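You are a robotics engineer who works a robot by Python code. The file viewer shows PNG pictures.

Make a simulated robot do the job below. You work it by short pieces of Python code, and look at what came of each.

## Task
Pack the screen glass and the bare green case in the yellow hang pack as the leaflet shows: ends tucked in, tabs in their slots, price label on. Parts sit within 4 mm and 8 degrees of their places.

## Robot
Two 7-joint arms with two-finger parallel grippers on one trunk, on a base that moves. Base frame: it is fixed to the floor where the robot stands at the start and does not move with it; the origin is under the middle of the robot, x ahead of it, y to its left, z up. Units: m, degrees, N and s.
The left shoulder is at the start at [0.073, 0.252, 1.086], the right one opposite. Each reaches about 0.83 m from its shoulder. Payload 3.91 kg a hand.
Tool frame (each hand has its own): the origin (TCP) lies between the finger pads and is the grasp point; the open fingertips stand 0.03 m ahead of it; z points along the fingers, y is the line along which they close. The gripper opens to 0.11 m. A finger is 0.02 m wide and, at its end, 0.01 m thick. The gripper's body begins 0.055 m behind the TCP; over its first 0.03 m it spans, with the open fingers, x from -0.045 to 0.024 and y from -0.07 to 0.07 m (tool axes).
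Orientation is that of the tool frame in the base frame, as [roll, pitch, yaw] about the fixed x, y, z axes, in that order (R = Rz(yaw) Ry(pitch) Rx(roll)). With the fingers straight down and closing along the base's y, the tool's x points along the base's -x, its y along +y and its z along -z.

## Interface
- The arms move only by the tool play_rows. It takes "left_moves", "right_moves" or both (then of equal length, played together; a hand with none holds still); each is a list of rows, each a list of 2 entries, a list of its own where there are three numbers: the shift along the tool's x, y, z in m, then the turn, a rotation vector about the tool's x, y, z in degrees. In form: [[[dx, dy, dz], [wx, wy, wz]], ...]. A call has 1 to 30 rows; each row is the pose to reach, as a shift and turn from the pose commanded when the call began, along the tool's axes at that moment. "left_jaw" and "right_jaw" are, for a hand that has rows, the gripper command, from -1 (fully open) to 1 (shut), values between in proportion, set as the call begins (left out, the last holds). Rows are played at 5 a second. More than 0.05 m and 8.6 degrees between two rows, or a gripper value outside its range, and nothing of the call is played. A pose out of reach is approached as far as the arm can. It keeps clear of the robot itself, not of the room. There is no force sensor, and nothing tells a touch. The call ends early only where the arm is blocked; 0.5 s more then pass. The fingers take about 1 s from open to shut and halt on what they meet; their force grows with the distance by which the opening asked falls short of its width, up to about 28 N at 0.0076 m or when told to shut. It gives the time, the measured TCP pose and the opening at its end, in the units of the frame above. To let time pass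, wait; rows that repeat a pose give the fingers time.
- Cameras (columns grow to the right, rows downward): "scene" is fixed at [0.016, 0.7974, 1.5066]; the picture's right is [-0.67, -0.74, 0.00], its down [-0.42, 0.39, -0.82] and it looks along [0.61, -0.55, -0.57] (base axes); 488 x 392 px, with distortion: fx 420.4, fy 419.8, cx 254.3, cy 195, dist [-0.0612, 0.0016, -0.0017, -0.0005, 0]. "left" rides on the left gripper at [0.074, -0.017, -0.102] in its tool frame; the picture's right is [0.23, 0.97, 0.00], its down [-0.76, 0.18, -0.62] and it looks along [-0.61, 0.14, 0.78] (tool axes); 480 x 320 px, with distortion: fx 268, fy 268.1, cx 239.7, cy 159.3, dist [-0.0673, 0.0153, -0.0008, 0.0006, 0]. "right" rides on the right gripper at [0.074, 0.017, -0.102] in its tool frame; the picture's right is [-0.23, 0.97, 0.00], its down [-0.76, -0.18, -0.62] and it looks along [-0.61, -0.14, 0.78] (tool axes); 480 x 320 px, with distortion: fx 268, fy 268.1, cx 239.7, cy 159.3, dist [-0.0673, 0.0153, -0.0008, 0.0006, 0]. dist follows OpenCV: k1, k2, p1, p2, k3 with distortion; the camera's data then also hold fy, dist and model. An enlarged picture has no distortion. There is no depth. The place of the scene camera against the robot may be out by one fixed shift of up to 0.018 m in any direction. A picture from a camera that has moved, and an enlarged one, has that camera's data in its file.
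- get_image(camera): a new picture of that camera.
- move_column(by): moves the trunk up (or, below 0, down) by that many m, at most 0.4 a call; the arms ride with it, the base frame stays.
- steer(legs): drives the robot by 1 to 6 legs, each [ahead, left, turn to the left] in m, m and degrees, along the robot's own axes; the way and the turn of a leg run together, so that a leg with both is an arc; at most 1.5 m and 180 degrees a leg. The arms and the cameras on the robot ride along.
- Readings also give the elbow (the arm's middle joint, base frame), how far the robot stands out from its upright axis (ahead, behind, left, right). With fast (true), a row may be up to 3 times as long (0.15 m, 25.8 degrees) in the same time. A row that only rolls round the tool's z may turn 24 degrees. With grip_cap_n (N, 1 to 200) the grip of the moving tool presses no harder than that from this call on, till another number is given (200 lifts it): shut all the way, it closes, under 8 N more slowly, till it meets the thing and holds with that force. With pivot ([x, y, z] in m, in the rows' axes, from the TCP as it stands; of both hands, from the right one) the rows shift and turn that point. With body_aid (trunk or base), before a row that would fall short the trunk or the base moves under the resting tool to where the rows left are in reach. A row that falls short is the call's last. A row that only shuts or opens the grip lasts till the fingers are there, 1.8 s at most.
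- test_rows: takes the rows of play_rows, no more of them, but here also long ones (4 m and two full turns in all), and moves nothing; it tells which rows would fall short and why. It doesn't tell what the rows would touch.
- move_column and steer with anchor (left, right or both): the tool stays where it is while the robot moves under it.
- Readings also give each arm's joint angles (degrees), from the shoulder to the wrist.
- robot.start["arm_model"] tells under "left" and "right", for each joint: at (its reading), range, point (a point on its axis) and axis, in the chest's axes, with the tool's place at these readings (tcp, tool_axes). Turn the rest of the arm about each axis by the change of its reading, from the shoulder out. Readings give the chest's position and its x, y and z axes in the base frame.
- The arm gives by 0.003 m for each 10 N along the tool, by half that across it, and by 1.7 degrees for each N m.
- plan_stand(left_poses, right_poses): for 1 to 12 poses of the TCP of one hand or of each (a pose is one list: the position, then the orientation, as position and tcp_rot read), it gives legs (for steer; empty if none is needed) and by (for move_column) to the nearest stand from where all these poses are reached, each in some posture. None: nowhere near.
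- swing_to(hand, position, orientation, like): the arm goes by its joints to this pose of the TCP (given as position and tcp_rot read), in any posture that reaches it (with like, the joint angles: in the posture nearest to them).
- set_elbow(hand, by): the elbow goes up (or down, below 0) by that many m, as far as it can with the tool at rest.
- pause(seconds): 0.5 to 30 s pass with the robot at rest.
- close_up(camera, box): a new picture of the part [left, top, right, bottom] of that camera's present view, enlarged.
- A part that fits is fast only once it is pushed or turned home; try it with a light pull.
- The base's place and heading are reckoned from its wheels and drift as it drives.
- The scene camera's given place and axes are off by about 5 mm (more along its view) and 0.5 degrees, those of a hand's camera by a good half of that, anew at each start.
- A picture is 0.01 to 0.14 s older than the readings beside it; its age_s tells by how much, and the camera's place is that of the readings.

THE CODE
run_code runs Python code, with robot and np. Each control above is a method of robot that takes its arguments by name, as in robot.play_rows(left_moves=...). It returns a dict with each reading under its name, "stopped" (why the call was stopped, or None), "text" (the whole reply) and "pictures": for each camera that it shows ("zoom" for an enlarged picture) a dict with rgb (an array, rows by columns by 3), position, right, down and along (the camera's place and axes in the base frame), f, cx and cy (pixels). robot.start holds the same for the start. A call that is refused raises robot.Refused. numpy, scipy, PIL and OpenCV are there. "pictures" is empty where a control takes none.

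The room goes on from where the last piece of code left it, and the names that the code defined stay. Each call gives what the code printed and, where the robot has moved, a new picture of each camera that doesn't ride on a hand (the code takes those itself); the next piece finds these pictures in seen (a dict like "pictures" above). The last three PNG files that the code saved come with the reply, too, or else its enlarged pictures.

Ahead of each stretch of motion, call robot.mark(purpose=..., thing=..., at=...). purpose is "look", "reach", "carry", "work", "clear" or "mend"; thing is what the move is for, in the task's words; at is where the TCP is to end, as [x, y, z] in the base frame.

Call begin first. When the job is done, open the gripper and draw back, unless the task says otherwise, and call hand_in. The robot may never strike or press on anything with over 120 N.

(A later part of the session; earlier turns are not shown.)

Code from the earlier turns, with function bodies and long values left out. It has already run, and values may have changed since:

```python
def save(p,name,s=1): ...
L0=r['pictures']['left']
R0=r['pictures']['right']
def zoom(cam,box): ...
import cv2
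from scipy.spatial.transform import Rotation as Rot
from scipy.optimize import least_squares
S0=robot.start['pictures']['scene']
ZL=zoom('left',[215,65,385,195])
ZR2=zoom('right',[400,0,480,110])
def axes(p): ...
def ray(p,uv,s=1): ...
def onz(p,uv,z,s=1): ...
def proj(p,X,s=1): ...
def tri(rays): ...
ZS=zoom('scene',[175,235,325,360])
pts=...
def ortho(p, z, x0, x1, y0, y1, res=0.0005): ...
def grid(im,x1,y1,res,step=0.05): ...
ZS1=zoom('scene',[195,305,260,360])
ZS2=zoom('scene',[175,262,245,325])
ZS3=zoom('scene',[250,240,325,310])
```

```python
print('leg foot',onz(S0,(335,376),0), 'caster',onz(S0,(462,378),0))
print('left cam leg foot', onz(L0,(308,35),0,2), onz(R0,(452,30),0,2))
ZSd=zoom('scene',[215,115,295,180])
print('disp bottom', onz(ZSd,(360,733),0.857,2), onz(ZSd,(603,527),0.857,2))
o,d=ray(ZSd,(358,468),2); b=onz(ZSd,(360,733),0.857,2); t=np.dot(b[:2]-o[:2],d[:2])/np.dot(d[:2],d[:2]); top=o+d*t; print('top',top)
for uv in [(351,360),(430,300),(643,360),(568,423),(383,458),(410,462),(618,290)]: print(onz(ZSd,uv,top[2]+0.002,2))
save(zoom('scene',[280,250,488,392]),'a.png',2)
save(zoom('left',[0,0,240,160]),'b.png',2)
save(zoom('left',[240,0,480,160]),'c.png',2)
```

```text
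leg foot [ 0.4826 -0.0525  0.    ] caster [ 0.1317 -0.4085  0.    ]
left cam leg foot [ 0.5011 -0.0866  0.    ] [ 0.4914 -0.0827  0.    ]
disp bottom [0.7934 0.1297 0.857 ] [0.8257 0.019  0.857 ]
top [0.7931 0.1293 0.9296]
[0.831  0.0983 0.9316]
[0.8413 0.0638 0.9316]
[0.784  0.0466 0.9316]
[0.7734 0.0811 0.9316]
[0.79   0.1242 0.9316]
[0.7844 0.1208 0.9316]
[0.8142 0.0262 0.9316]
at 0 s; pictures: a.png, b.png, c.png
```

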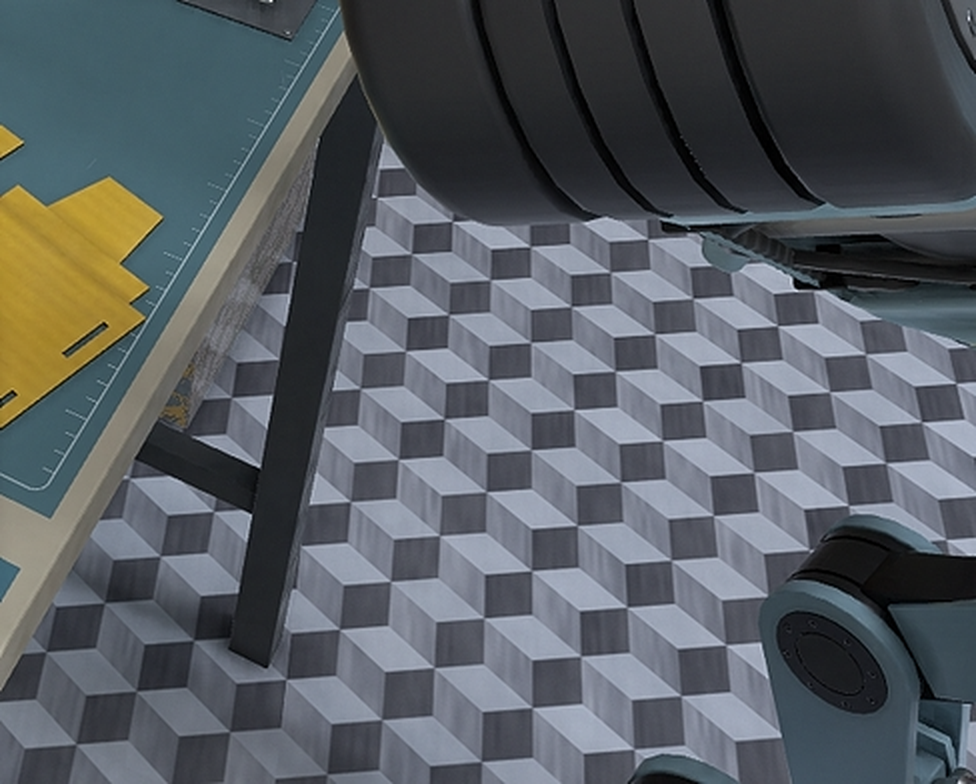

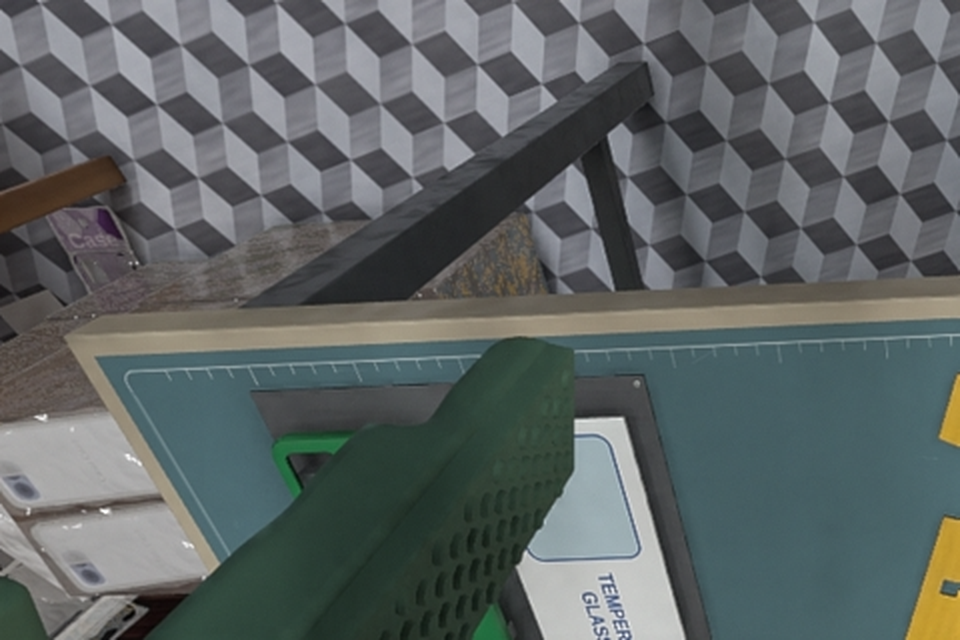

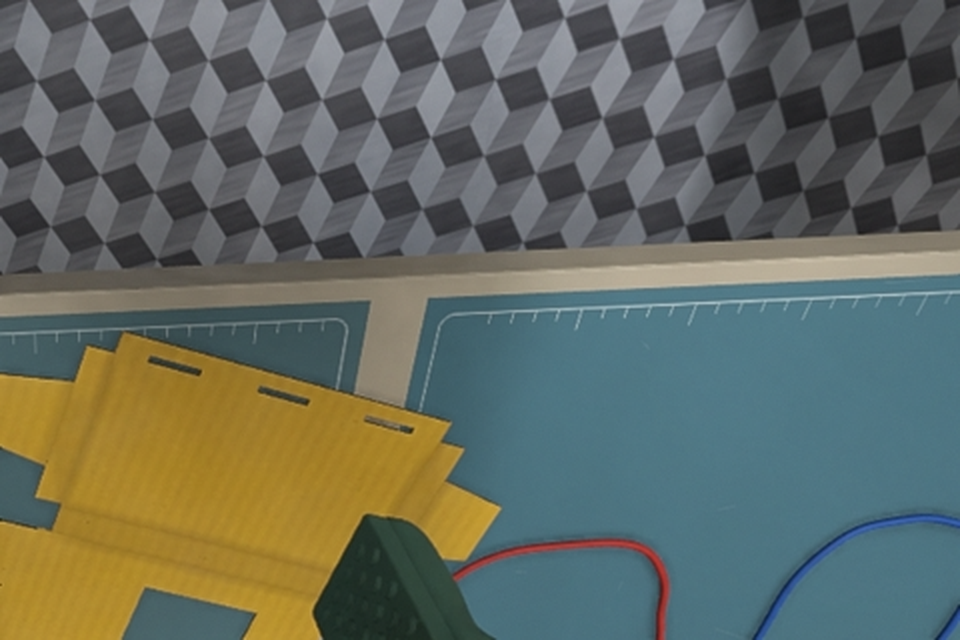

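```python
AM=robot.start['arm_model']
ST={k:v for k,v in robot.start.items()}
def chest_of(st):
    return np.array(st['chest position']),np.array(st['chest axes']).T
def fk(hand,q,chest,pts=False):
    m=AM[hand]; R=np.eye(3); t=np.zeros(3); P=[]
    for i in range(7):
        a=np.array(m['axis'][i]);a=a/np.linalg.norm(a); p=np.array(m['point'][i])
        P.append(R@p+t)
        Ri=Rot.from_rotvec(a*np.radians(q[i]-m['at'][i])).as_matrix()
        t=t+R@(p-Ri@p); R=R@Ri
    cp,cR=chest
    X=cp+cR@(R@np.array(m['tcp'])+t); Rt=cR@R@np.array(m['tool_axes']).T
    if pts: return X,Rt,[cp+cR@p for p in P]
    return X,Rt
for h in ('left','right'):
    X,Rt,P=fk(h,ST[h+'_joint angles'],chest_of(ST),True); print(X,Rot.from_matrix(Rt).as_euler('xyz',degrees=True)); print(np.array(P))
def ik(hand,X,R,chest,q0,w=0.0003):
    m=AM[hand]; lo,hi=np.array(m['range']).T
    def f(q):
        x,r=fk(hand,q,chest)
        return np.r_[(x-X)*100,Rot.from_matrix(R.T@r).as_rotvec()*20,w*(q-q0)]
    s=least_squares(f,np.clip(q0,lo+1.01,hi-1.01),bounds=(lo+1,hi-1),x_scale=30)
    return s.x,np.linalg.norm(s.fun[:6])
def Rd(yaw,tilt=0,tdir=0):
    # fingers down, tool x heading = yaw; then lean the hand's body by tilt toward heading tdir
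    R=Rot.from_euler('xyz',[180,0,yaw],degrees=True).as_matrix()
    ax=np.array([-np.sin(np.radians(tdir)),np.cos(np.radians(tdir)),0])
    return Rot.from_rotvec(ax*np.radians(tilt)).as_matrix()@R
def chest_at(x,y,h,st=None):
    cp,cR=chest_of(st or ST); Rz=Rot.from_euler('z',h,degrees=True).as_matrix()
    return Rz@cp+np.array([x,y,0]),Rz@cR
ch=chest_at(0,0.25,0)
for hand,X,R,n in [('right',[0.53,0.12,0.9],Rd(197),'glass197'),('right',[0.53,0.12,0.9],Rd(17),'glass17'),('right',[0.40,0.42,0.89],Rd(89),'pack89'),('right',[0.40,0.42,0.89],Rd(-91),'pack-91'),('right',[0.40,0.31,0.89],Rd(-91),'end-91'),('right',[0.40,0.31,0.89],Rd(89),'end89'),('left',[0.40,0.53,0.89],Rd(89),'end89'),('left',[0.40,0.53,0.89],Rd(-91),'end-91'),('right',[0.78,0.06,0.96],Rd(197),'label')]:
    q,e=ik(hand,np.array(X),R,ch,np.array(ST[hand+'_joint angles'])); print(hand,n,q.round(0),round(e,3),fk(hand,q,ch,True)[2][3])
```

```text
[0.2634 0.255  1.2033] [-179.9121    0.0064 -179.8871]
[[0.0739 0.1823 1.0859]
 [0.0739 0.2523 1.0859]
 [0.0818 0.3339 1.1429]
 [0.1175 0.509  1.2952]
 [0.1718 0.4363 1.3436]
 [0.2633 0.2553 1.3933]
 [0.2634 0.2552 1.3383]]
[0.3663 0.0065 1.1601] [-179.9662    0.1024  179.9478]
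[[ 0.0739 -0.1817  1.0859]
 [ 0.0739 -0.2517  1.0859]
 [ 0.1675 -0.2643  1.1183]
 [ 0.3845 -0.2669  1.2081]
 [ 0.3975 -0.1799  1.2612]
 [ 0.366   0.0066  1.35  ]
 [ 0.366   0.0065  1.295 ]]
right glass197 [ 116.   31.  -83.   96.  -93.   95. -132.] 0.0 [ 0.3747 -0.1456  1.0651]
right glass17 [112.  30. -77.  96. -97.  99.  48.] 0.0 [ 0.3741 -0.1423  1.044 ]
right pack89 [118. -15. -89.  79. -93.  91.   4.] 0.0 [0.3879 0.1117 1.0734]
right pack-91 [ 122.  -14.  -92.   82.  -90.   87. -171.] 1.155 [0.3895 0.108  1.0918]
right end-91 [ 121.    5.  -92.  102.  -90.   88. -171.] 0.244 [0.408  0.0017 1.089 ]
right end89 [114.   4. -85. 102. -96.  96.   8.] 0.0 [0.406  0.0029 1.0499]
left end89 [  -4.  146.   14.  142. -108.   36. -171.] 6.158 [0.2562 0.6824 1.3002]
left end-91 [-15. 127.  35. 130. -79.  62. -29.] 0.0 [0.244  0.7571 1.2191]
right label [ 127.    8.  -93.   28.  -90.   84. -171.] 5.9 [ 0.4061 -0.0163  1.1181]
at 0 s; pictures: none, as the robot has not moved
```

```python
from scipy.ndimage import map_coordinates
# outline in scene-ortho pixels (res .35mm, origin x=.64,y=.58)
opx=[(220,208),(697,218),(697,261),(799,264),(796,510),(692,513),(691,561),(731,562),(731,617),(834,636),(832,733),(728,747),(727,800),(688,800),(687,829),(206,819),(207,789),(168,787),(168,735),(66,715),(68,618),(171,603),(172,550),(213,550)]
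holes=[[(336,312),(523,316),(521,450),(334,446)],[(742,374),(767,375),(767,401),(741,401)]]
def o2w(px): return np.array([[0.64-r*0.00035,0.58-c*0.00035,0.857] for c,r in px])
V0=np.vstack([o2w(opx)]+[o2w(h) for h in holes])
loops=[list(range(24)),list(range(24,28)),list(range(28,32))]
def yel(rgb):
    a=rgb.astype(float); return (a[...,0]+a[...,1])/2-a[...,2]+0.3*(a[...,0]-a[...,1])
def fit_edge(p,sc,A,B,srch=5,sign=0,thr=25):
    a,b=proj(p,np.array([A,B])); L=np.linalg.norm(b-a)
    if L<6: return None
    t=(b-a)/L; n=np.array([-t[1],t[0]]); P=[]
    ss=np.arange(-srch,srch+.01,0.25)
    H,W=sc.shape
    for s in np.arange(2.5,L-2.5,1.0):
        c=a+t*s
        if not(srch<c[0]<W-1-srch and srch<c[1]<H-1-srch): continue
        q=c+ss[:,None]*n; v=map_coordinates(sc,[q[:,1],q[:,0]],order=1)
        if abs(v[0]-v[-1])<thr: continue
        if v[0]<v[-1]: v=v[::-1]; q=q[::-1]
        hi=np.median(v[:6]); lo=max(v.min(),np.median(v[-6:])); lo=max(lo,0) if sign==0 else lo; mid=(hi+lo)/2
        k=np.argmax(v<mid)
        if k==0: continue
        f=(v[k-1]-mid)/(v[k-1]-v[k]); P.append(q[k-1]+f*(q[k]-q[k-1]))
    if len(P)<max(4,0.4*(L-5)): return None
    P=np.array(P)
    for it in range(3):
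        m=P.mean(0); d=np.linalg.svd(P-m)[2][0]; e=(P-m)@np.array([-d[1],d[0]])
        keep=abs(e-np.median(e))<max(0.35,2*np.median(abs(e))); 
        if keep.sum()<4: return None
        P=P[keep]
    m=P.mean(0); d=np.linalg.svd(P-m)[2][0]
    if abs(d@n)>0.2: return None
    return m,d
def isect(l1,l2):
    s=np.linalg.solve(np.array([l1[1],-l2[1]]).T,l2[0]-l1[0]); return l1[0]+s[0]*l1[1]
def corners(p,V,srch=5,use=None):
    sc=yel(p['rgb']); out={}
    for lp in loops:
        for j,i in enumerate(lp):
            if use is not None and i not in use: continue
            ls=[]
            for k in (lp[j-1],lp[(j+1)%len(lp)]):
                d=V[k]-V[i]; L=np.linalg.norm(d); mx=0.016 if {i,k}=={0,1} else 0.04
                ls.append(fit_edge(p,sc,V[i],V[i]+d*min(1,mx/L),srch))
            if ls[0] is not None and ls[1] is not None:
                c=isect(*ls)
                if np.linalg.norm(c-proj(p,V[i])[0])<srch*1.5 and 0<c[0]<sc.shape[1] and 0<c[1]<sc.shape[0]: out[i]=c
    return out
def showc(p,c,name,s=2):
    im=cv2.resize(p['rgb'],None,fx=s,fy=s,interpolation=cv2.INTER_CUBIC)
    for i,u in c.items():
        q=tuple(int(round((x+.5)*s-.5)) for x in u); cv2.circle(im,q,3,(255,0,0),1); cv2.putText(im,str(i),(q[0]+4,q[1]-4),0,0.45,(255,255,255),1)
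    save(im,name)
def align(p,V,pairs,s=2):
    src=np.array([V[i][:2] for i in pairs]); dst=np.array([onz(p,pairs[i],V[0][2],s)[:2] for i in pairs])
    M,_=cv2.estimateAffinePartial2D(src*1000,dst*1000,method=cv2.LMEDS); W=V.copy(); W[:,:2]=(V[:,:2]*1000@M[:,:2].T+M[:,2])/1000; return W
cS=corners(ZS,V0,4); showc(ZS,cS,'a.png')
cL=corners(ZL,align(ZL,V0,{3:(113,472),4:(163,311),15:(760,192),14:(340,76),0:(520,586)}),5); showc(ZL,cL,'b.png')
cR=corners(ZR2,align(ZR2,V0,{3:(627,561),4:(710,256),1:(743,586),9:(699,86)}),5); showc(ZR2,cR,'c.png')
print(len(cS),len(cL),len(cR))
```

```text
32 29 13
at 0 s; pictures: a.png, b.png, c.png
```

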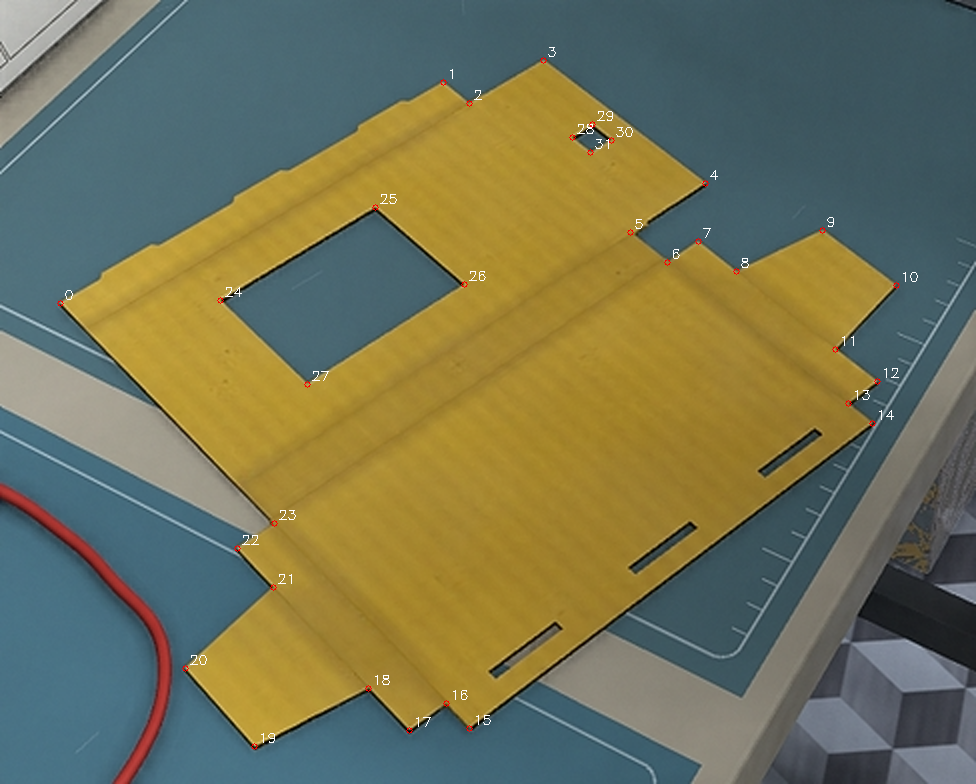

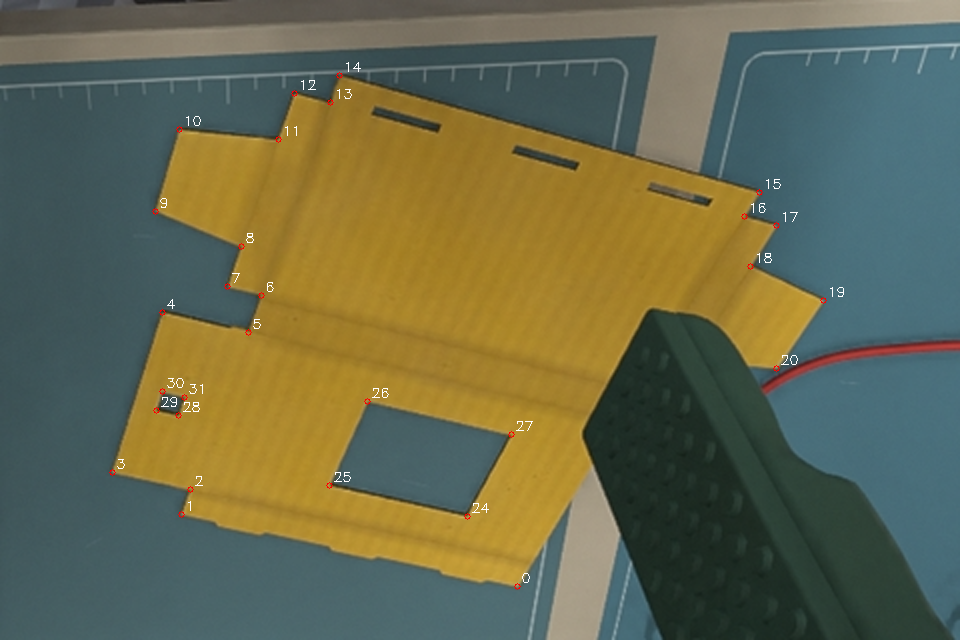

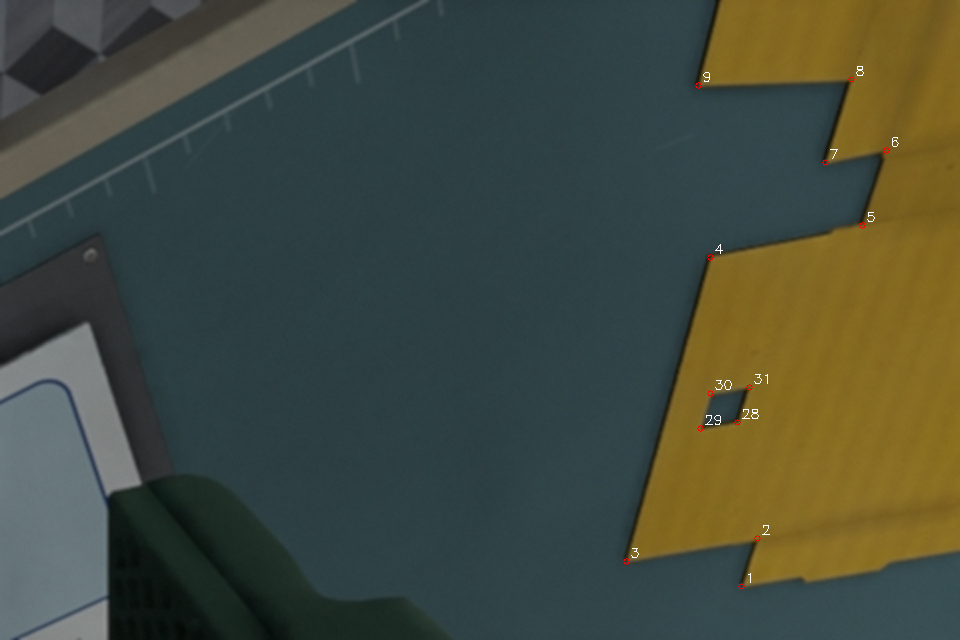

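```python
TS=zoom('scene',[270,170,360,245]); save(TS,'a.png',2)
TR=zoom('right',[220,30,360,175]); save(TR,'b.png',2)
TL=zoom('left',[50,80,190,180]); save(TL,'c.png',2)
Z0={'S':[ZS,ZS1,ZS2,ZS3,TS,ZSd],'L':[ZL,TL,zoom('left',[220,70,310,140]),zoom('left',[220,120,320,190]),zoom('left',[300,80,380,150])],'R':[ZR2,TR,zoom('right',[420,0,480,55]),zoom('right',[420,45,480,105])]}
```

```text
at 0 s; pictures: a.png, b.png, c.png
```

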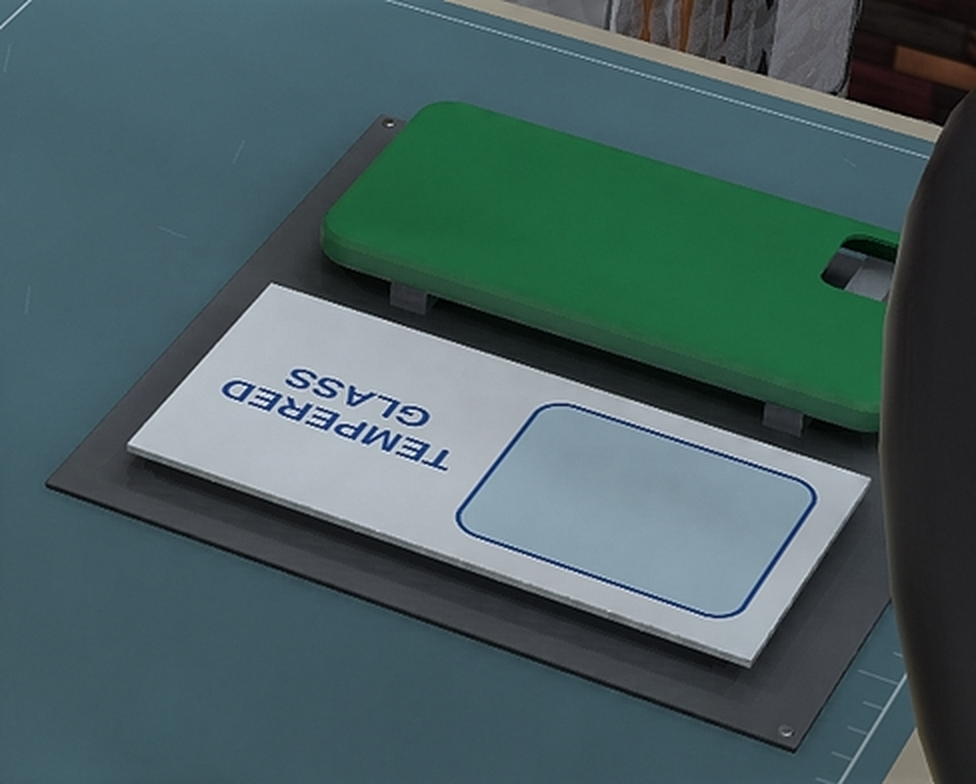

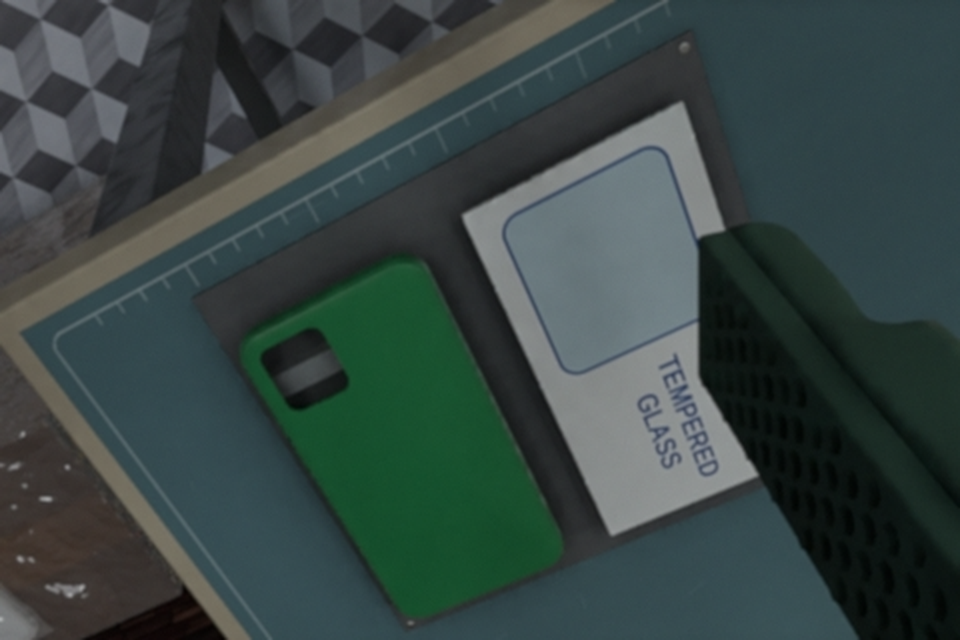

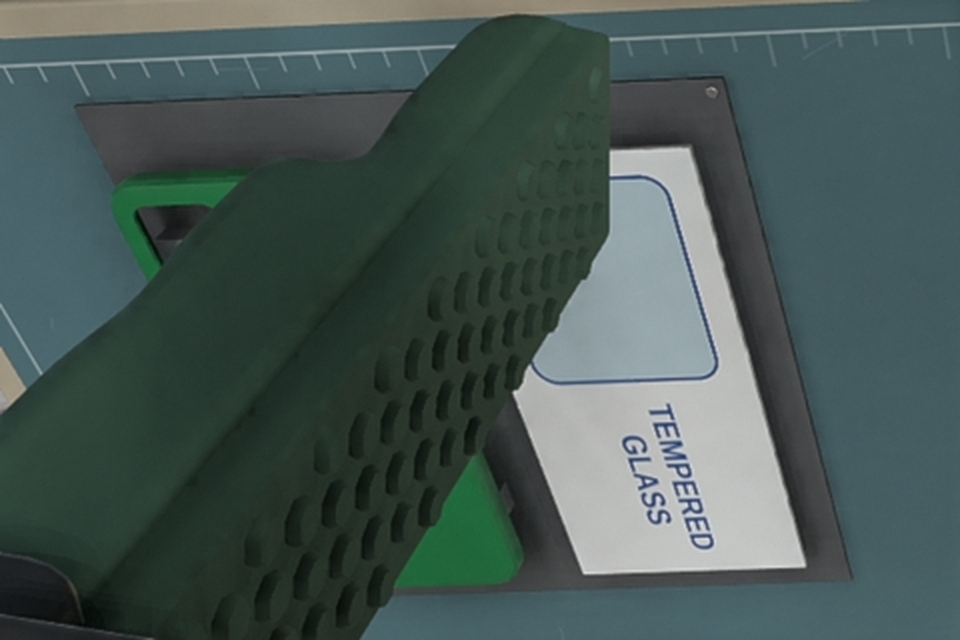

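```python
FL1=zoom('left',[95,70,175,130]); FL2=zoom('left',[300,115,380,175]); FR1=zoom('right',[105,115,185,175]); FR2=zoom('right',[315,70,395,130])
def tile(ps,name,s=1,cols=2):
    ims=[cv2.resize(p['rgb'] if isinstance(p,dict) else p,None,fx=s,fy=s,interpolation=cv2.INTER_CUBIC) for p in ps]
    H=max(i.shape[0] for i in ims);W=max(i.shape[1] for i in ims); rows=(len(ims)+cols-1)//cols
    o=np.zeros((H*rows,W*cols,3),np.uint8)
    for k,i in enumerate(ims): o[(k//cols)*H:(k//cols)*H+i.shape[0],(k%cols)*W:(k%cols)*W+i.shape[1]]=i
    save(o,name)
tile([FL1,FL2,FR1,FR2],'a.png')
```

```text
at 0 s; pictures: a.png
```

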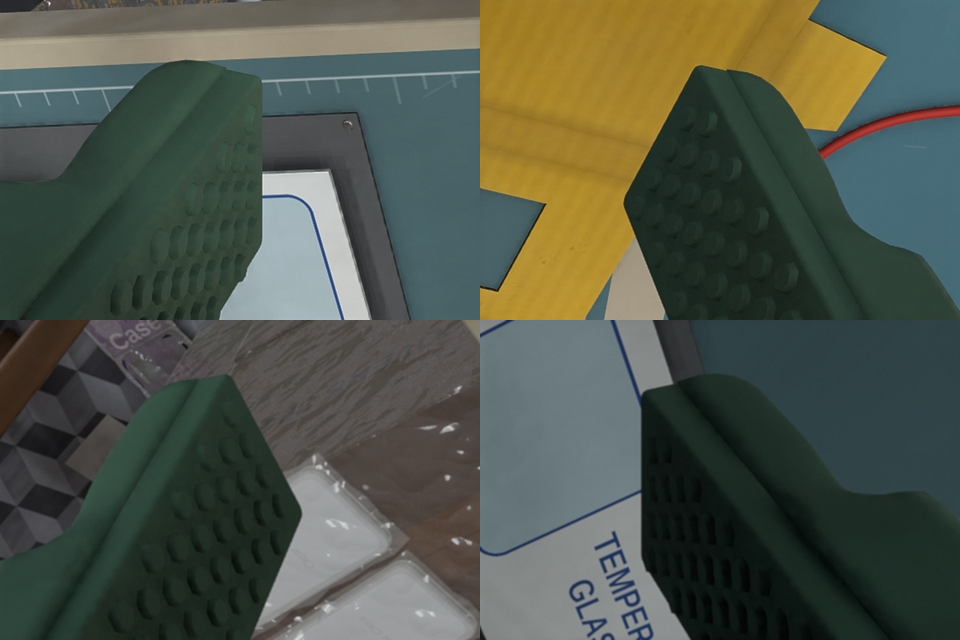

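```python
def pose_of(st,h): return np.array(st[h+'_position']),Rot.from_euler('xyz',st[h+'_tcp_rot'],degrees=True).as_matrix()
for p,h,sg,uvs in [(FL1,'left',-1,[(262,78),(262,243)]),(FL2,'left',1,[(217,65),(143,205)]),(FR1,'right',-1,[(231,54),(302,195)]),(FR2,'right',1,[(162,71),(162,236)])]:
    X,R=pose_of(ST,h)
    cam=np.array([0.074,-0.017 if h=='left' else 0.017,-0.102])
    print('cam in tool',R.T@(p['position']-X))
    for uv in uvs:
        o,d=ray(p,uv); d=R.T@d; o=cam
        print(h,sg,'y-plane',o+d*(sg*0.055-o[1])/d[1],'z-plane',o+d*(0.03-o[2])/d[2])
```

```text
cam in tool [ 0.0763 -0.0173 -0.1024]
left -1 y-plane [ 0.0093 -0.055   0.028 ] z-plane [ 0.0083 -0.0556  0.03  ]
left -1 y-plane [-0.0093 -0.055   0.0277] z-plane [-0.0108 -0.0557  0.03  ]
cam in tool [ 0.0763 -0.0173 -0.1024]
left 1 y-plane [0.0084 0.055  0.028 ] z-plane [0.0074 0.0561 0.03  ]
left 1 y-plane [-0.0109  0.055   0.0278] z-plane [-0.0124  0.0562  0.03  ]
cam in tool [ 0.0736  0.0181 -0.1025]
right -1 y-plane [ 0.0092 -0.055   0.0292] z-plane [ 0.0088 -0.0554  0.03  ]
right -1 y-plane [-0.0098 -0.055   0.0283] z-plane [-0.0108 -0.0559  0.03  ]
cam in tool [ 0.0736  0.0181 -0.1025]
right 1 y-plane [0.0105 0.055  0.0271] z-plane [0.0091 0.0558 0.03  ]
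right 1 y-plane [-0.0079  0.055   0.0268] z-plane [-0.0099  0.056   0.03  ]
at 0 s; pictures: none, as the robot has not moved
```

```python
r=robot.get_image(camera='left'); print(r['text']); print(r.keys()); print({k:v for k,v in r['pictures']['left'].items() if k!='rgb'})
r=robot.get_image(camera='right'); print(r['text']); print({k:v for k,v in r['pictures']['right'].items() if k!='rgb'})
r=robot.test_rows(right_moves=[[[0,0,0.1],[0,0,0]]]); print(r['text'], r.keys())
r=robot.plan_stand(left_poses=[[0.40,0.54,0.887,180,0,89],[0.40,0.46,0.9,180,0,89]],right_poses=[[0.53,0.12,0.895,180,0,-163],[0.40,0.42,0.89,180,0,89],[0.40,0.30,0.887,180,0,89],[0.78,0.06,0.96,180,0,17]]); print(r)
```

```text
taken
dict_keys(['stopped', 'text', 'taken', 'pictures'])
{'position': array([0.1867, 0.2368, 1.3055]), 'right': array([-0.2291,  0.9734, -0.0025]), 'down': array([0.7609, 0.1807, 0.6232]), 'along': array([ 0.6071,  0.1409, -0.782 ]), 'f': 268.0, 'cx': 239.7, 'cy': 159.3, 'fy': 268.1, 'dist': array([-0.0673,  0.0153, -0.0008,  0.0006,  0.    ]), 'model': 'radial', 'age_s': 0.093}
taken
{'position': array([0.2917, 0.0241, 1.263 ]), 'right': array([0.2269, 0.9739, 0.0008]), 'down': array([ 0.7612, -0.1779,  0.6237]), 'along': array([ 0.6077, -0.1409, -0.7816]), 'f': 268.0, 'cx': 239.7, 'cy': 159.3, 'fy': 268.1, 'dist': array([-0.0673,  0.0153, -0.0008,  0.0006,  0.    ]), 'model': 'radial', 'age_s': 0.108}
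every row is in reach dict_keys(['stopped', 'text', 'every row is in reach', 'pictures'])
{'stopped': None, 'text': 'legs: [[0.075, 0.15, 0.0], [0.0, 0.0, 30.0]]\nby: 0.0', 'legs': [[0.075, 0.15, 0.0], [0.0, 0.0, 30.0]], 'by': 0.0, 'pictures': {}}
at 0 s; pictures: scene
```

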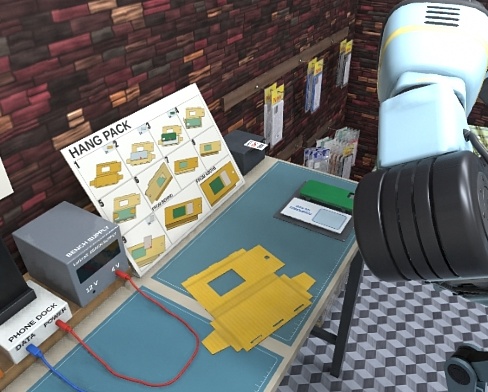

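```python
def tcp(tip,R): return np.array(tip)-0.03*R[:,2]
T=0.857
need=[('right',[0.53,0.12,T+.008],Rd(197),'glass'),('right',[0.555,0.03,T+.008],Rd(197),'case'),('right',[0.403,0.42,T],Rd(89),'place'),('right',[0.403,0.39,T+.015],Rd(89,25,-91),'Rhold'),
('right',[0.403,0.32,T],Rd(89),'Rwall'),('right',[0.505,0.31,T],Rd(89),'hdr'),('right',[0.476,0.31,T+.05],Rd(89,60,179),'hdr60'),('right',[0.52,0.38,T+.06],Rd(89),'behind'),('right',[0.78,0.06,T+.07],Rd(17,10,197),'label'),('right',[0.385,0.37,T+.02],Rd(-1,10,179),'labelplace'),
('left',[0.403,0.515,T],Rd(89),'Lwall'),('left',[0.403,0.48,T+.017],Rd(89,45,89),'Lhold'),('left',[0.345,0.44,T+.005],Rd(89,25,110),'Lflap'),('left',[0.345,0.44,T+.005],Rd(180,25,110),'Lflap180')]
for stand in [(-0.02,0.2,17),(0.0,0.28,5),(-0.02,0.25,12)]:
    ch=chest_at(*stand); print(stand)
    qp={'right':np.array([116,31,-83,96,-93,95,-100.]),'left':np.array([100,50,-80,100,-93,95,-120.])}
    for h,tip,R,n in need:
        q,e=ik(h,tcp(tip,R),R,ch,qp[h] if 'label' not in n else np.array([116,11,-83,50,-93,95,0.]))
        if 'label' not in n: qp[h]=q
        print('  ',n,q.round(0),round(e,2),fk(h,q,ch,True)[2][3].round(2))
```

```text
(-0.02, 0.2, 17)
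   glass [ 115.   49.  -83.  107.  -93.   94. -122.] 0.0 [ 0.42 -0.17  1.07]
   case [ 114.   61.  -82.  106.  -92.   93. -135.] 0.0 [ 0.39 -0.23  1.07]
   place [ 112.   -2.  -81.   83. -100.   98.   11.] 0.0 [0.43 0.11 1.04]
   Rhold [ 103.   18.  -73.  109. -109.   82.   15.] 0.0 [0.44 0.   0.99]
   Rwall [109.  15. -79. 105. -99. 101.  16.] 0.0 [0.45 0.02 1.03]
   hdr [ 111.   17.  -78.   88. -100.   98.   -3.] 0.0 [0.45 0.01 1.04]
   hdr60 [ 124.    8. -106.  119. -141.  114.   36.] 0.0 [0.45 0.06 1.1 ]
   behind [ 116.    3.  -72.   68. -101.  104.   -9.] 0.0 [0.44 0.09 1.07]
   label [124.  28. -82.  37. -98.  88.   9.] 0.0 [ 0.46 -0.06  1.11]
   labelplace [ 109.    4.  -78.  102. -109.  107.  111.] 0.0 [0.44 0.08 1.03]
   Lwall [ 161.   20. -146.  127. -108.   41. -171.] 9.46 [0.19 0.63 1.27]
   Lhold [ 144.   37. -146.   96. -163.  -47. -127.] 7.36 [0.17 0.72 1.17]
   Lflap [ 162.   32. -146.  136. -115.   22. -171.] 5.07 [0.16 0.69 1.26]
   Lflap180 [ 158.   40. -139.  126.  -66.   32. -135.] 0.0 [0.14 0.72 1.23]
(0.0, 0.28, 5)
   glass [ 115.   43.  -83.  104.  -93.   94. -132.] 0.0 [ 0.38 -0.15  1.06]
   case [ 115.   53.  -83.  100.  -93.   93. -146.] 0.0 [ 0.34 -0.19  1.07]
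   place [ 110.   -4.  -81.   91. -101.  100.    9.] 0.0 [0.41 0.12 1.03]
   Rhold [ 100.   15.  -72.  113. -108.   84.    8.] 0.0 [0.41 0.   0.98]
   Rwall [108.  13. -78. 110. -99. 102.  10.] 0.0 [0.42 0.02 1.02]
   hdr [ 110.   13.  -78.   91. -100.  100.   -9.] 0.0 [0.42 0.02 1.03]
   hdr60 [ 119.    8. -102.  126. -150.  114.   28.] 0.0 [0.43 0.05 1.07]
   behind [ 112.   -2.  -68.   73. -105.  108.  -13.] 0.0 [0.42 0.1  1.05]
   label [126.   9. -89.  11. -89.  84. -10.] 0.57 [0.43 0.04 1.12]
   labelplace [ 109.    2.  -78.  110. -108.  108.  108.] 0.0 [0.42 0.08 1.02]
   Lwall [ 165.   26. -146.  136.  -98.   45. -171.] 5.86 [0.28 0.69 1.28]
   Lhold [ 155.   54. -146.  137. -118.   14. -171.] 8.24 [0.22 0.81 1.18]
   Lflap [ 164.   36. -146.  143. -105.   26. -171.] 1.46 [0.25 0.74 1.26]
   Lflap180 [ 162.   43. -143.  143.  -95.   30.  -94.] 0.0 [0.24 0.77 1.24]
(-0.02, 0.25, 12)
   glass [ 115.   48.  -83.  105.  -93.   94. -129.] 0.0 [ 0.39 -0.15  1.07]
   case [ 115.   59.  -82.  102.  -93.   93. -142.] 0.0 [ 0.35 -0.2   1.07]
   place [ 111.    0.  -81.   89. -100.   99.   10.] 0.0 [0.42 0.11 1.03]
   Rhold [ 102.   20.  -72.  112. -108.   82.   11.] 0.0 [0.42 0.   0.99]
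   Rwall [108.  17. -78. 108. -99. 101.  12.] 0.0 [0.43 0.02 1.02]
   hdr [ 111.   18.  -78.   90. -100.   99.   -7.] 0.0 [0.43 0.01 1.04]
   hdr60 [ 122.   11. -104.  124. -147.  114.   31.] 0.0 [0.44 0.05 1.08]
   behind [ 114.    3.  -70.   72. -103.  106.  -11.] 0.0 [0.43 0.1  1.06]
   label [125.  17. -83.  16. -96.  86.  -6.] 0.0 [0.44 0.02 1.11]
   labelplace [ 109.    6.  -78.  108. -108.  108.  109.] 0.0 [0.43 0.08 1.02]
   Lwall [ 163.   20. -146.  130. -102.   40. -171.] 7.77 [0.23 0.66 1.28]
   Lhold [ 152.   44. -146.  128. -120.    4. -171.] 9.51 [0.17 0.77 1.2 ]
   Lflap [ 164.   30. -146.  138. -109.   21. -171.] 2.98 [0.2  0.71 1.27]
   Lflap180 [ 164.   33. -146.  132.  -71.   22. -121.] 0.0 [0.19 0.72 1.27]
at 0 s; pictures: none, as the robot has not moved
```

```python
ch=chest_at(-0.02,0.22,15)
for n,tip,R in [('wall89',[0.403,0.515,T],Rd(89)),('wall-91',[0.403,0.515,T],Rd(-91)),('hold-91',[0.403,0.48,T+.017],Rd(-91,45,89)),('hold89',[0.403,0.48,T+.017],Rd(89,45,89)),('hold180',[0.403,0.48,T+.017],Rd(180,45,89)),('flap-91',[0.345,0.44,T+.005],Rd(-91,25,110)),('wall180',[0.403,0.515,T],Rd(180))]:
    print(n)
    for s in ([100,50,-80,100,-93,95,0],[100,50,-80,100,-93,95,160],[100,50,-80,100,90,-95,-100],[100,50,-80,100,90,-95,100],ST['left_joint angles']):
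        q,e=ik('left',tcp(tip,R),R,ch,np.array(s,float))
        if e<0.05: print('   ',q.round(0),fk('left',q,ch,True)[2][3].round(2))
```

```text
wall89
    [104.  39. -71. 110. -99. 102. 141.] [0.19 0.73 1.02]
    [110.  41. -78. 110. -96.  97. 142.] [0.19 0.74 1.04]
    [108.  40. -76. 110.  83. -99. -38.] [0.19 0.74 1.03]
    [112.  41. -81. 110.  85. -95. -38.] [0.19 0.74 1.05]
wall-91
    [110.  41. -78. 110. -96.  97. -38.] [0.19 0.74 1.04]
    [126.  41. -98. 110.  92. -84. 142.] [0.2  0.74 1.11]
    [109.  40. -76. 110.  83. -98. 142.] [0.19 0.74 1.04]
    [-32. 146.  54. 110. -74.  65. -41.] [0.2  0.71 1.2 ]
hold-91
    [ 89.  49. -56. 102. -70.  79. -60.] [0.13 0.76 0.97]
    [ 94.  51. -64. 102. 114. -75. 118.] [0.13 0.77 0.99]
    [ 96.  51. -66. 102. 115. -74. 118.] [0.13 0.77 1.  ]
    [-32. 137.  42. 102. -19.  48. -95.] [0.16 0.75 1.18]
hold89
    [106.  53. -80. 102. -59.  68. 114.] [0.13 0.78 1.03]
    [ 90.  49. -58. 102. -69.  78. 119.] [0.13 0.76 0.98]
    [ 97.  51. -68. 102. 116. -73. -63.] [0.13 0.77 1.01]
    [ 83.  46. -48. 102. 106. -84. -59.] [0.13 0.75 0.95]
hold180
    [  84.   46.  -48.  102.  -74.   84. -148.] [0.13 0.75 0.95]
    [ 151.   40. -144.  102.  -12.   47.  171.] [0.17 0.74 1.2 ]
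    [108.  53. -82. 102. 122. -67.  24.] [0.13 0.78 1.04]
    [ 89.  48. -56. 102. 110. -79.  31.] [0.13 0.76 0.97]
    [ -44.  130.   60.  102.  -36.   53. -171.] [0.15 0.77 1.13]
flap-91
    [ 99.  51. -70. 129. -94.  76. -32.] [0.13 0.77 1.01]
    [ 126.   53. -100.  129.   93.  -58.  149.] [0.14 0.78 1.1 ]
    [ 98.  51. -69. 129.  85. -77. 148.] [0.13 0.77 1.01]
    [-17. 146.  34. 129. -63.  24. -45.] [0.16 0.71 1.26]
wall180
    [ 112.   41.  -80.  110.  -95.   96. -127.] [0.19 0.74 1.05]
    [ 104.   39.  -71.  110.   81. -102.   52.] [0.19 0.73 1.02]
    [111.  41. -79. 110.  84. -97.  53.] [0.19 0.74 1.04]
    [ -32.  146.   54.  110.  -74.   65. -130.] [0.2  0.71 1.2 ]
at 0 s; pictures: none, as the robot has not moved
```

```python
robot.mark(purpose='reach',thing='screen glass',at=[0.33,0.32,1.16])
r=robot.steer(legs=[[0.009,0.221,15]]); print(r['text']); S1=r
L1=robot.get_image(camera='left')['pictures']['left']; R1=robot.get_image(camera='right')['pictures']['right']
save(L1,'a.png',2); save(R1,'b.png',2)
```

```text
time: 3.0
left_position: [0.1667, 0.5335, 1.2038]
left_tcp_rot: [-179.8, -0.1, -164.9]
left_finger_gap: 0.1101
left_joint angles: [22.8, 125.2, 61.6, 122.5, -31.4, 103.7, -116.7]
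left_elbow: [-0.0383, 0.7422, 1.2942]
right_position: [0.3311, 0.3197, 1.1611]
right_tcp_rot: [-180.0, 0.1, -164.9]
right_finger_gap: 0.1097
right_joint angles: [139.9, 7.2, -63.0, 96.6, -65.5, 115.2, -80.4]
right_elbow: [0.4203, 0.0605, 1.2076]
trunk travel left (down, up): [-0.35, 0.164]
robot x, y, heading: [-0.0205, 0.2184, 15.0]
stands out: [0.453, 0.306, 0.583, 0.331]
chest position: [0.0334, 0.2342, 1.0956]
chest axes: [[0.8302, 0.2228, -0.5111], [-0.2592, 0.9658, -0.0002], [0.4936, 0.1326, 0.8595]]
at 3 s; pictures: scene, a.png, b.png
```

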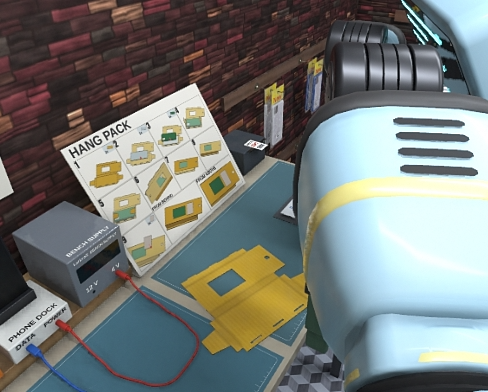

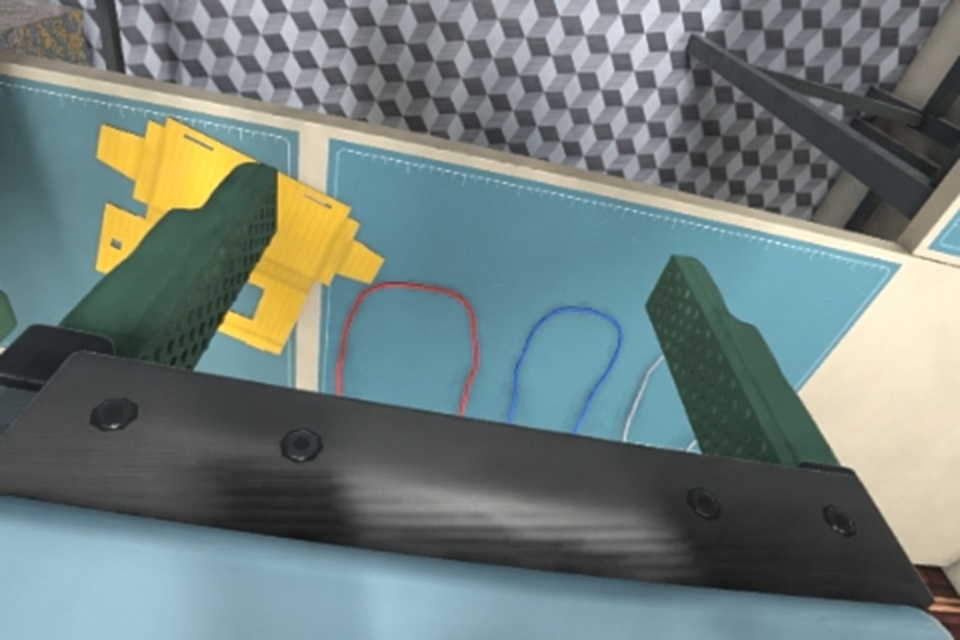

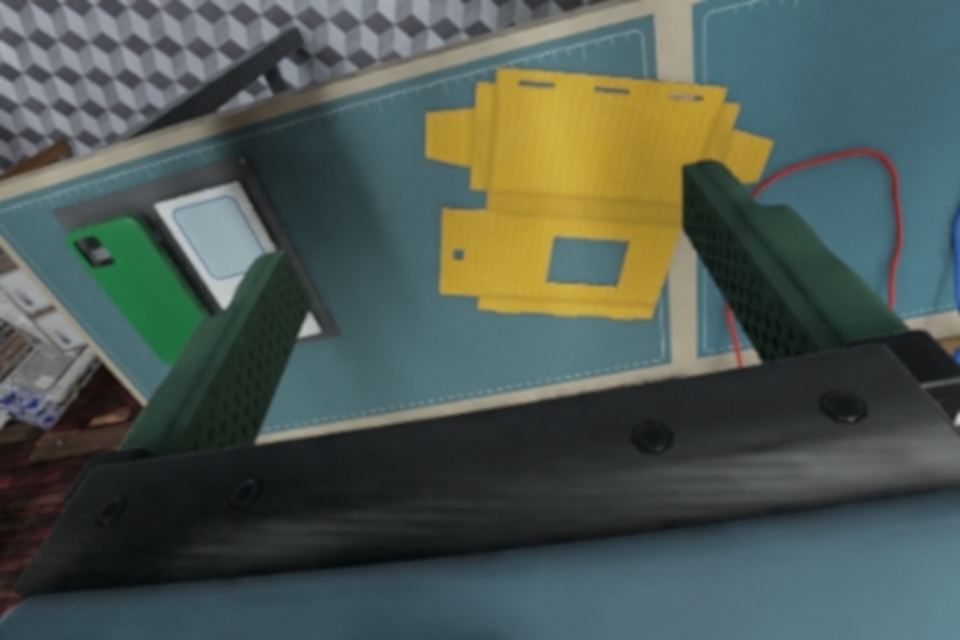

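```python
ZS4=zoom('scene',[160,295,250,370]); save(ZS4,'a.png',2)
ZL1=zoom('left',[40,50,200,185]); ZR1=zoom('right',[205,25,395,165]); TR1=zoom('right',[20,70,180,190])
save(ZL1,'b.png',2); save(TR1,'c.png',2)
```

```text
at 3 s; pictures: a.png, b.png, c.png
```

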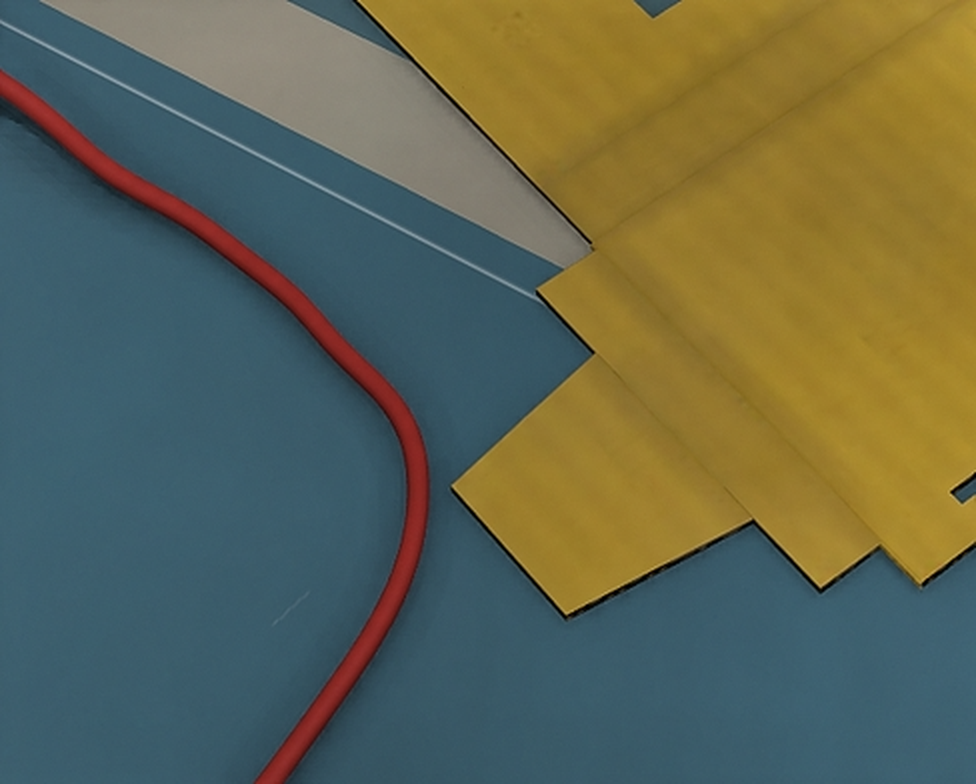

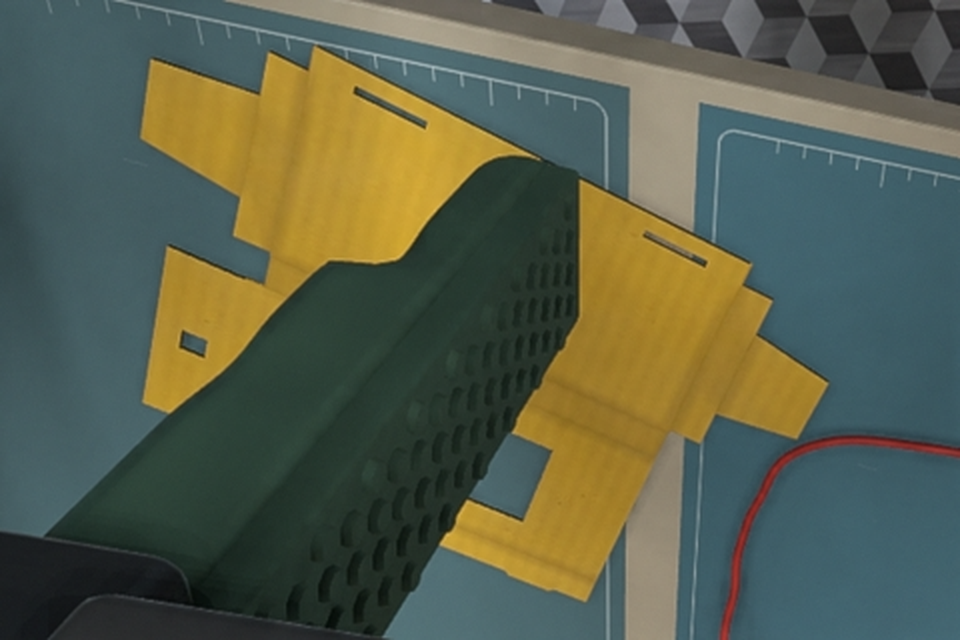

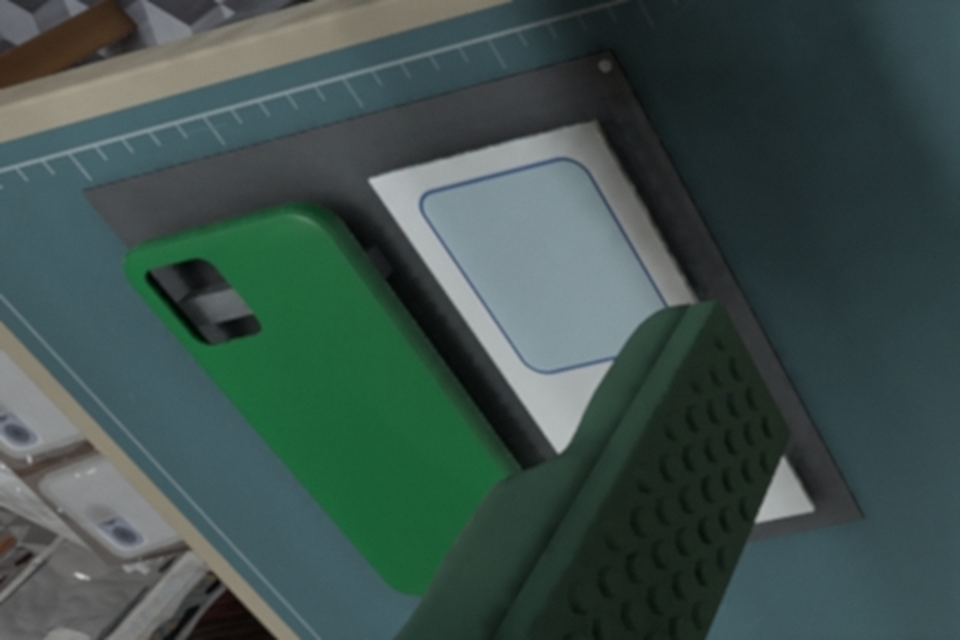

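```python
OBS=[]  # (pic,cam,poseid,epoch,name,uv,sigma_px)
def addc(p,cam,pid,ep,c,sig=0.5):
    for i,u in c.items():
        if i in (5,6,13,16,23): continue
        OBS.append((p,cam,pid,ep,'b%d'%i,np.array(u),sig))
def addm(p,cam,pid,ep,d,s=2,sig=0.8):
    for n,u in d.items(): OBS.append((p,cam,pid,ep,n,(np.array(u,float)+.5)/s-.5,sig))
addc(ZS,'scene','S',0,cS); addc(ZL,'left','L0',0,cL); addc(ZR2,'right','R0',0,cR)
cL1=corners(ZL1,align(ZL1,V0,{10:(151,59),15:(753,264),0:(586,601),3:(143,403)}),4); showc(ZL1,cL1,'a.png')
cR1=corners(ZR1,align(ZR1,V0,{i:proj(ZR1,onz(R1,u,0.857,2),2)[0] for i,u in {10:(426,112),15:(727,87),0:(652,319),3:(440,295)}.items()}),5); showc(ZR1,cR1,'b.png')
addc(ZL1,'left','L1',1,cL1); addc(ZR1,'right','R1',1,cR1)
# tray corners t0 near-left, t1 far-left, t2 far-right, t3 near-right ; glass g0 near-left,g1 far-left,g2 far-right,g3 near-right
addm(TS,'scene','S',0,{'t0':(795,748),'t1':(46,484),'t2':(381,114),'r0':(786,731),'g0':(751,660),'g1':(127,446),'g2':(272,283),'g3':(870,477)})
addm(TR,'right','R0',0,{'t0':(692,32),'t2':(407,630),'t3':(192,298),'r0':(684,47),'g0':(682,101),'g2':(612,536),'g3':(462,215)})
addm(TL,'left','L0',0,{'t0':(723,78),'t1':(852,578),'t3':(76,106),'r0':(711,92),'g0':(691,148),'g1':(806,567),'g2':(583,574)})
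addm(TR1,'right','R1',1,{'t0':(610,51),'t1':(863,516),'t3':(84,191),'r0':(604,66),'g0':(596,122),'g1':(814,510),'g3':(369,180)})
FOBS=[(FL1,'left',-1,0.055,[(262,78),(262,243)]),(FL2,'left',1,0.055,[(217,65),(143,205)]),(FR1,'right',-1,0.055,[(231,54),(302,195)]),(FR2,'right',1,0.055,[(162,71),(162,236)])]
def camtool(h):
    sg=-1 if h=='left' else 1
    Rc=Rot.from_euler('z',0).as_matrix()
    al=np.array([-0.6077,-0.1405*sg,0.7817]); rt=np.array([-0.2252*sg,0.9743,0]); rt=rt-al*(rt@al)/(al@al); al/=np.linalg.norm(al); rt/=np.linalg.norm(rt)
    return np.array([0.074,0.017*sg,-0.102]),np.array([rt,np.cross(al,rt),al]).T
for h,p,st in (('left',L0,ST),('right',R0,ST),('left',L1,S1),('right',R1,S1)):
    X,R=pose_of(st,h); print(h,R.T@(p['position']-X),(R.T@axes(p)).T.ravel())
    X,R=fk(h,st[h+'_joint angles'],chest_of(st)); print('  fk',R.T@(p['position']-X),(R.T@axes(p)).T.ravel())
```

```text
left [ 0.0763 -0.0173 -0.1024] [ 0.2274  0.9738 -0.0009 -0.7612  0.1772 -0.6238 -0.6073  0.1426  0.7815]
  fk [ 0.0767 -0.0182 -0.1022] [ 0.2272  0.9739  0.001  -0.7614  0.1782 -0.6235 -0.6073  0.1409  0.7819]
right [ 0.0736  0.0181 -0.1025] [-0.2269  0.9739 -0.0008 -0.7611 -0.1779 -0.6237 -0.6076 -0.1409  0.7816]
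  fk [ 0.0744  0.0175 -0.1031] [-0.226   0.9741 -0.001  -0.7624 -0.1775 -0.6223 -0.6064 -0.1399  0.7828]
left [ 0.0747 -0.0168 -0.101 ] [ 0.2281  0.9736 -0.0014 -0.7603  0.1772 -0.625  -0.6082  0.1436  0.7806]
  fk [ 0.0749 -0.0167 -0.1022] [ 0.2274  0.9738 -0.0001 -0.7617  0.1778 -0.6231 -0.6069  0.1418  0.7821]
right [ 0.0732  0.0189 -0.1022] [-0.2274  0.9738 -0.0007 -0.7616 -0.1783 -0.623  -0.6068 -0.1411  0.7822]
  fk [ 0.0731  0.0178 -0.1038] [-0.2253  0.9743 -0.0014 -0.7621 -0.1771 -0.6228 -0.6071 -0.1392  0.7824]
at 3 s; pictures: a.png, b.png
```

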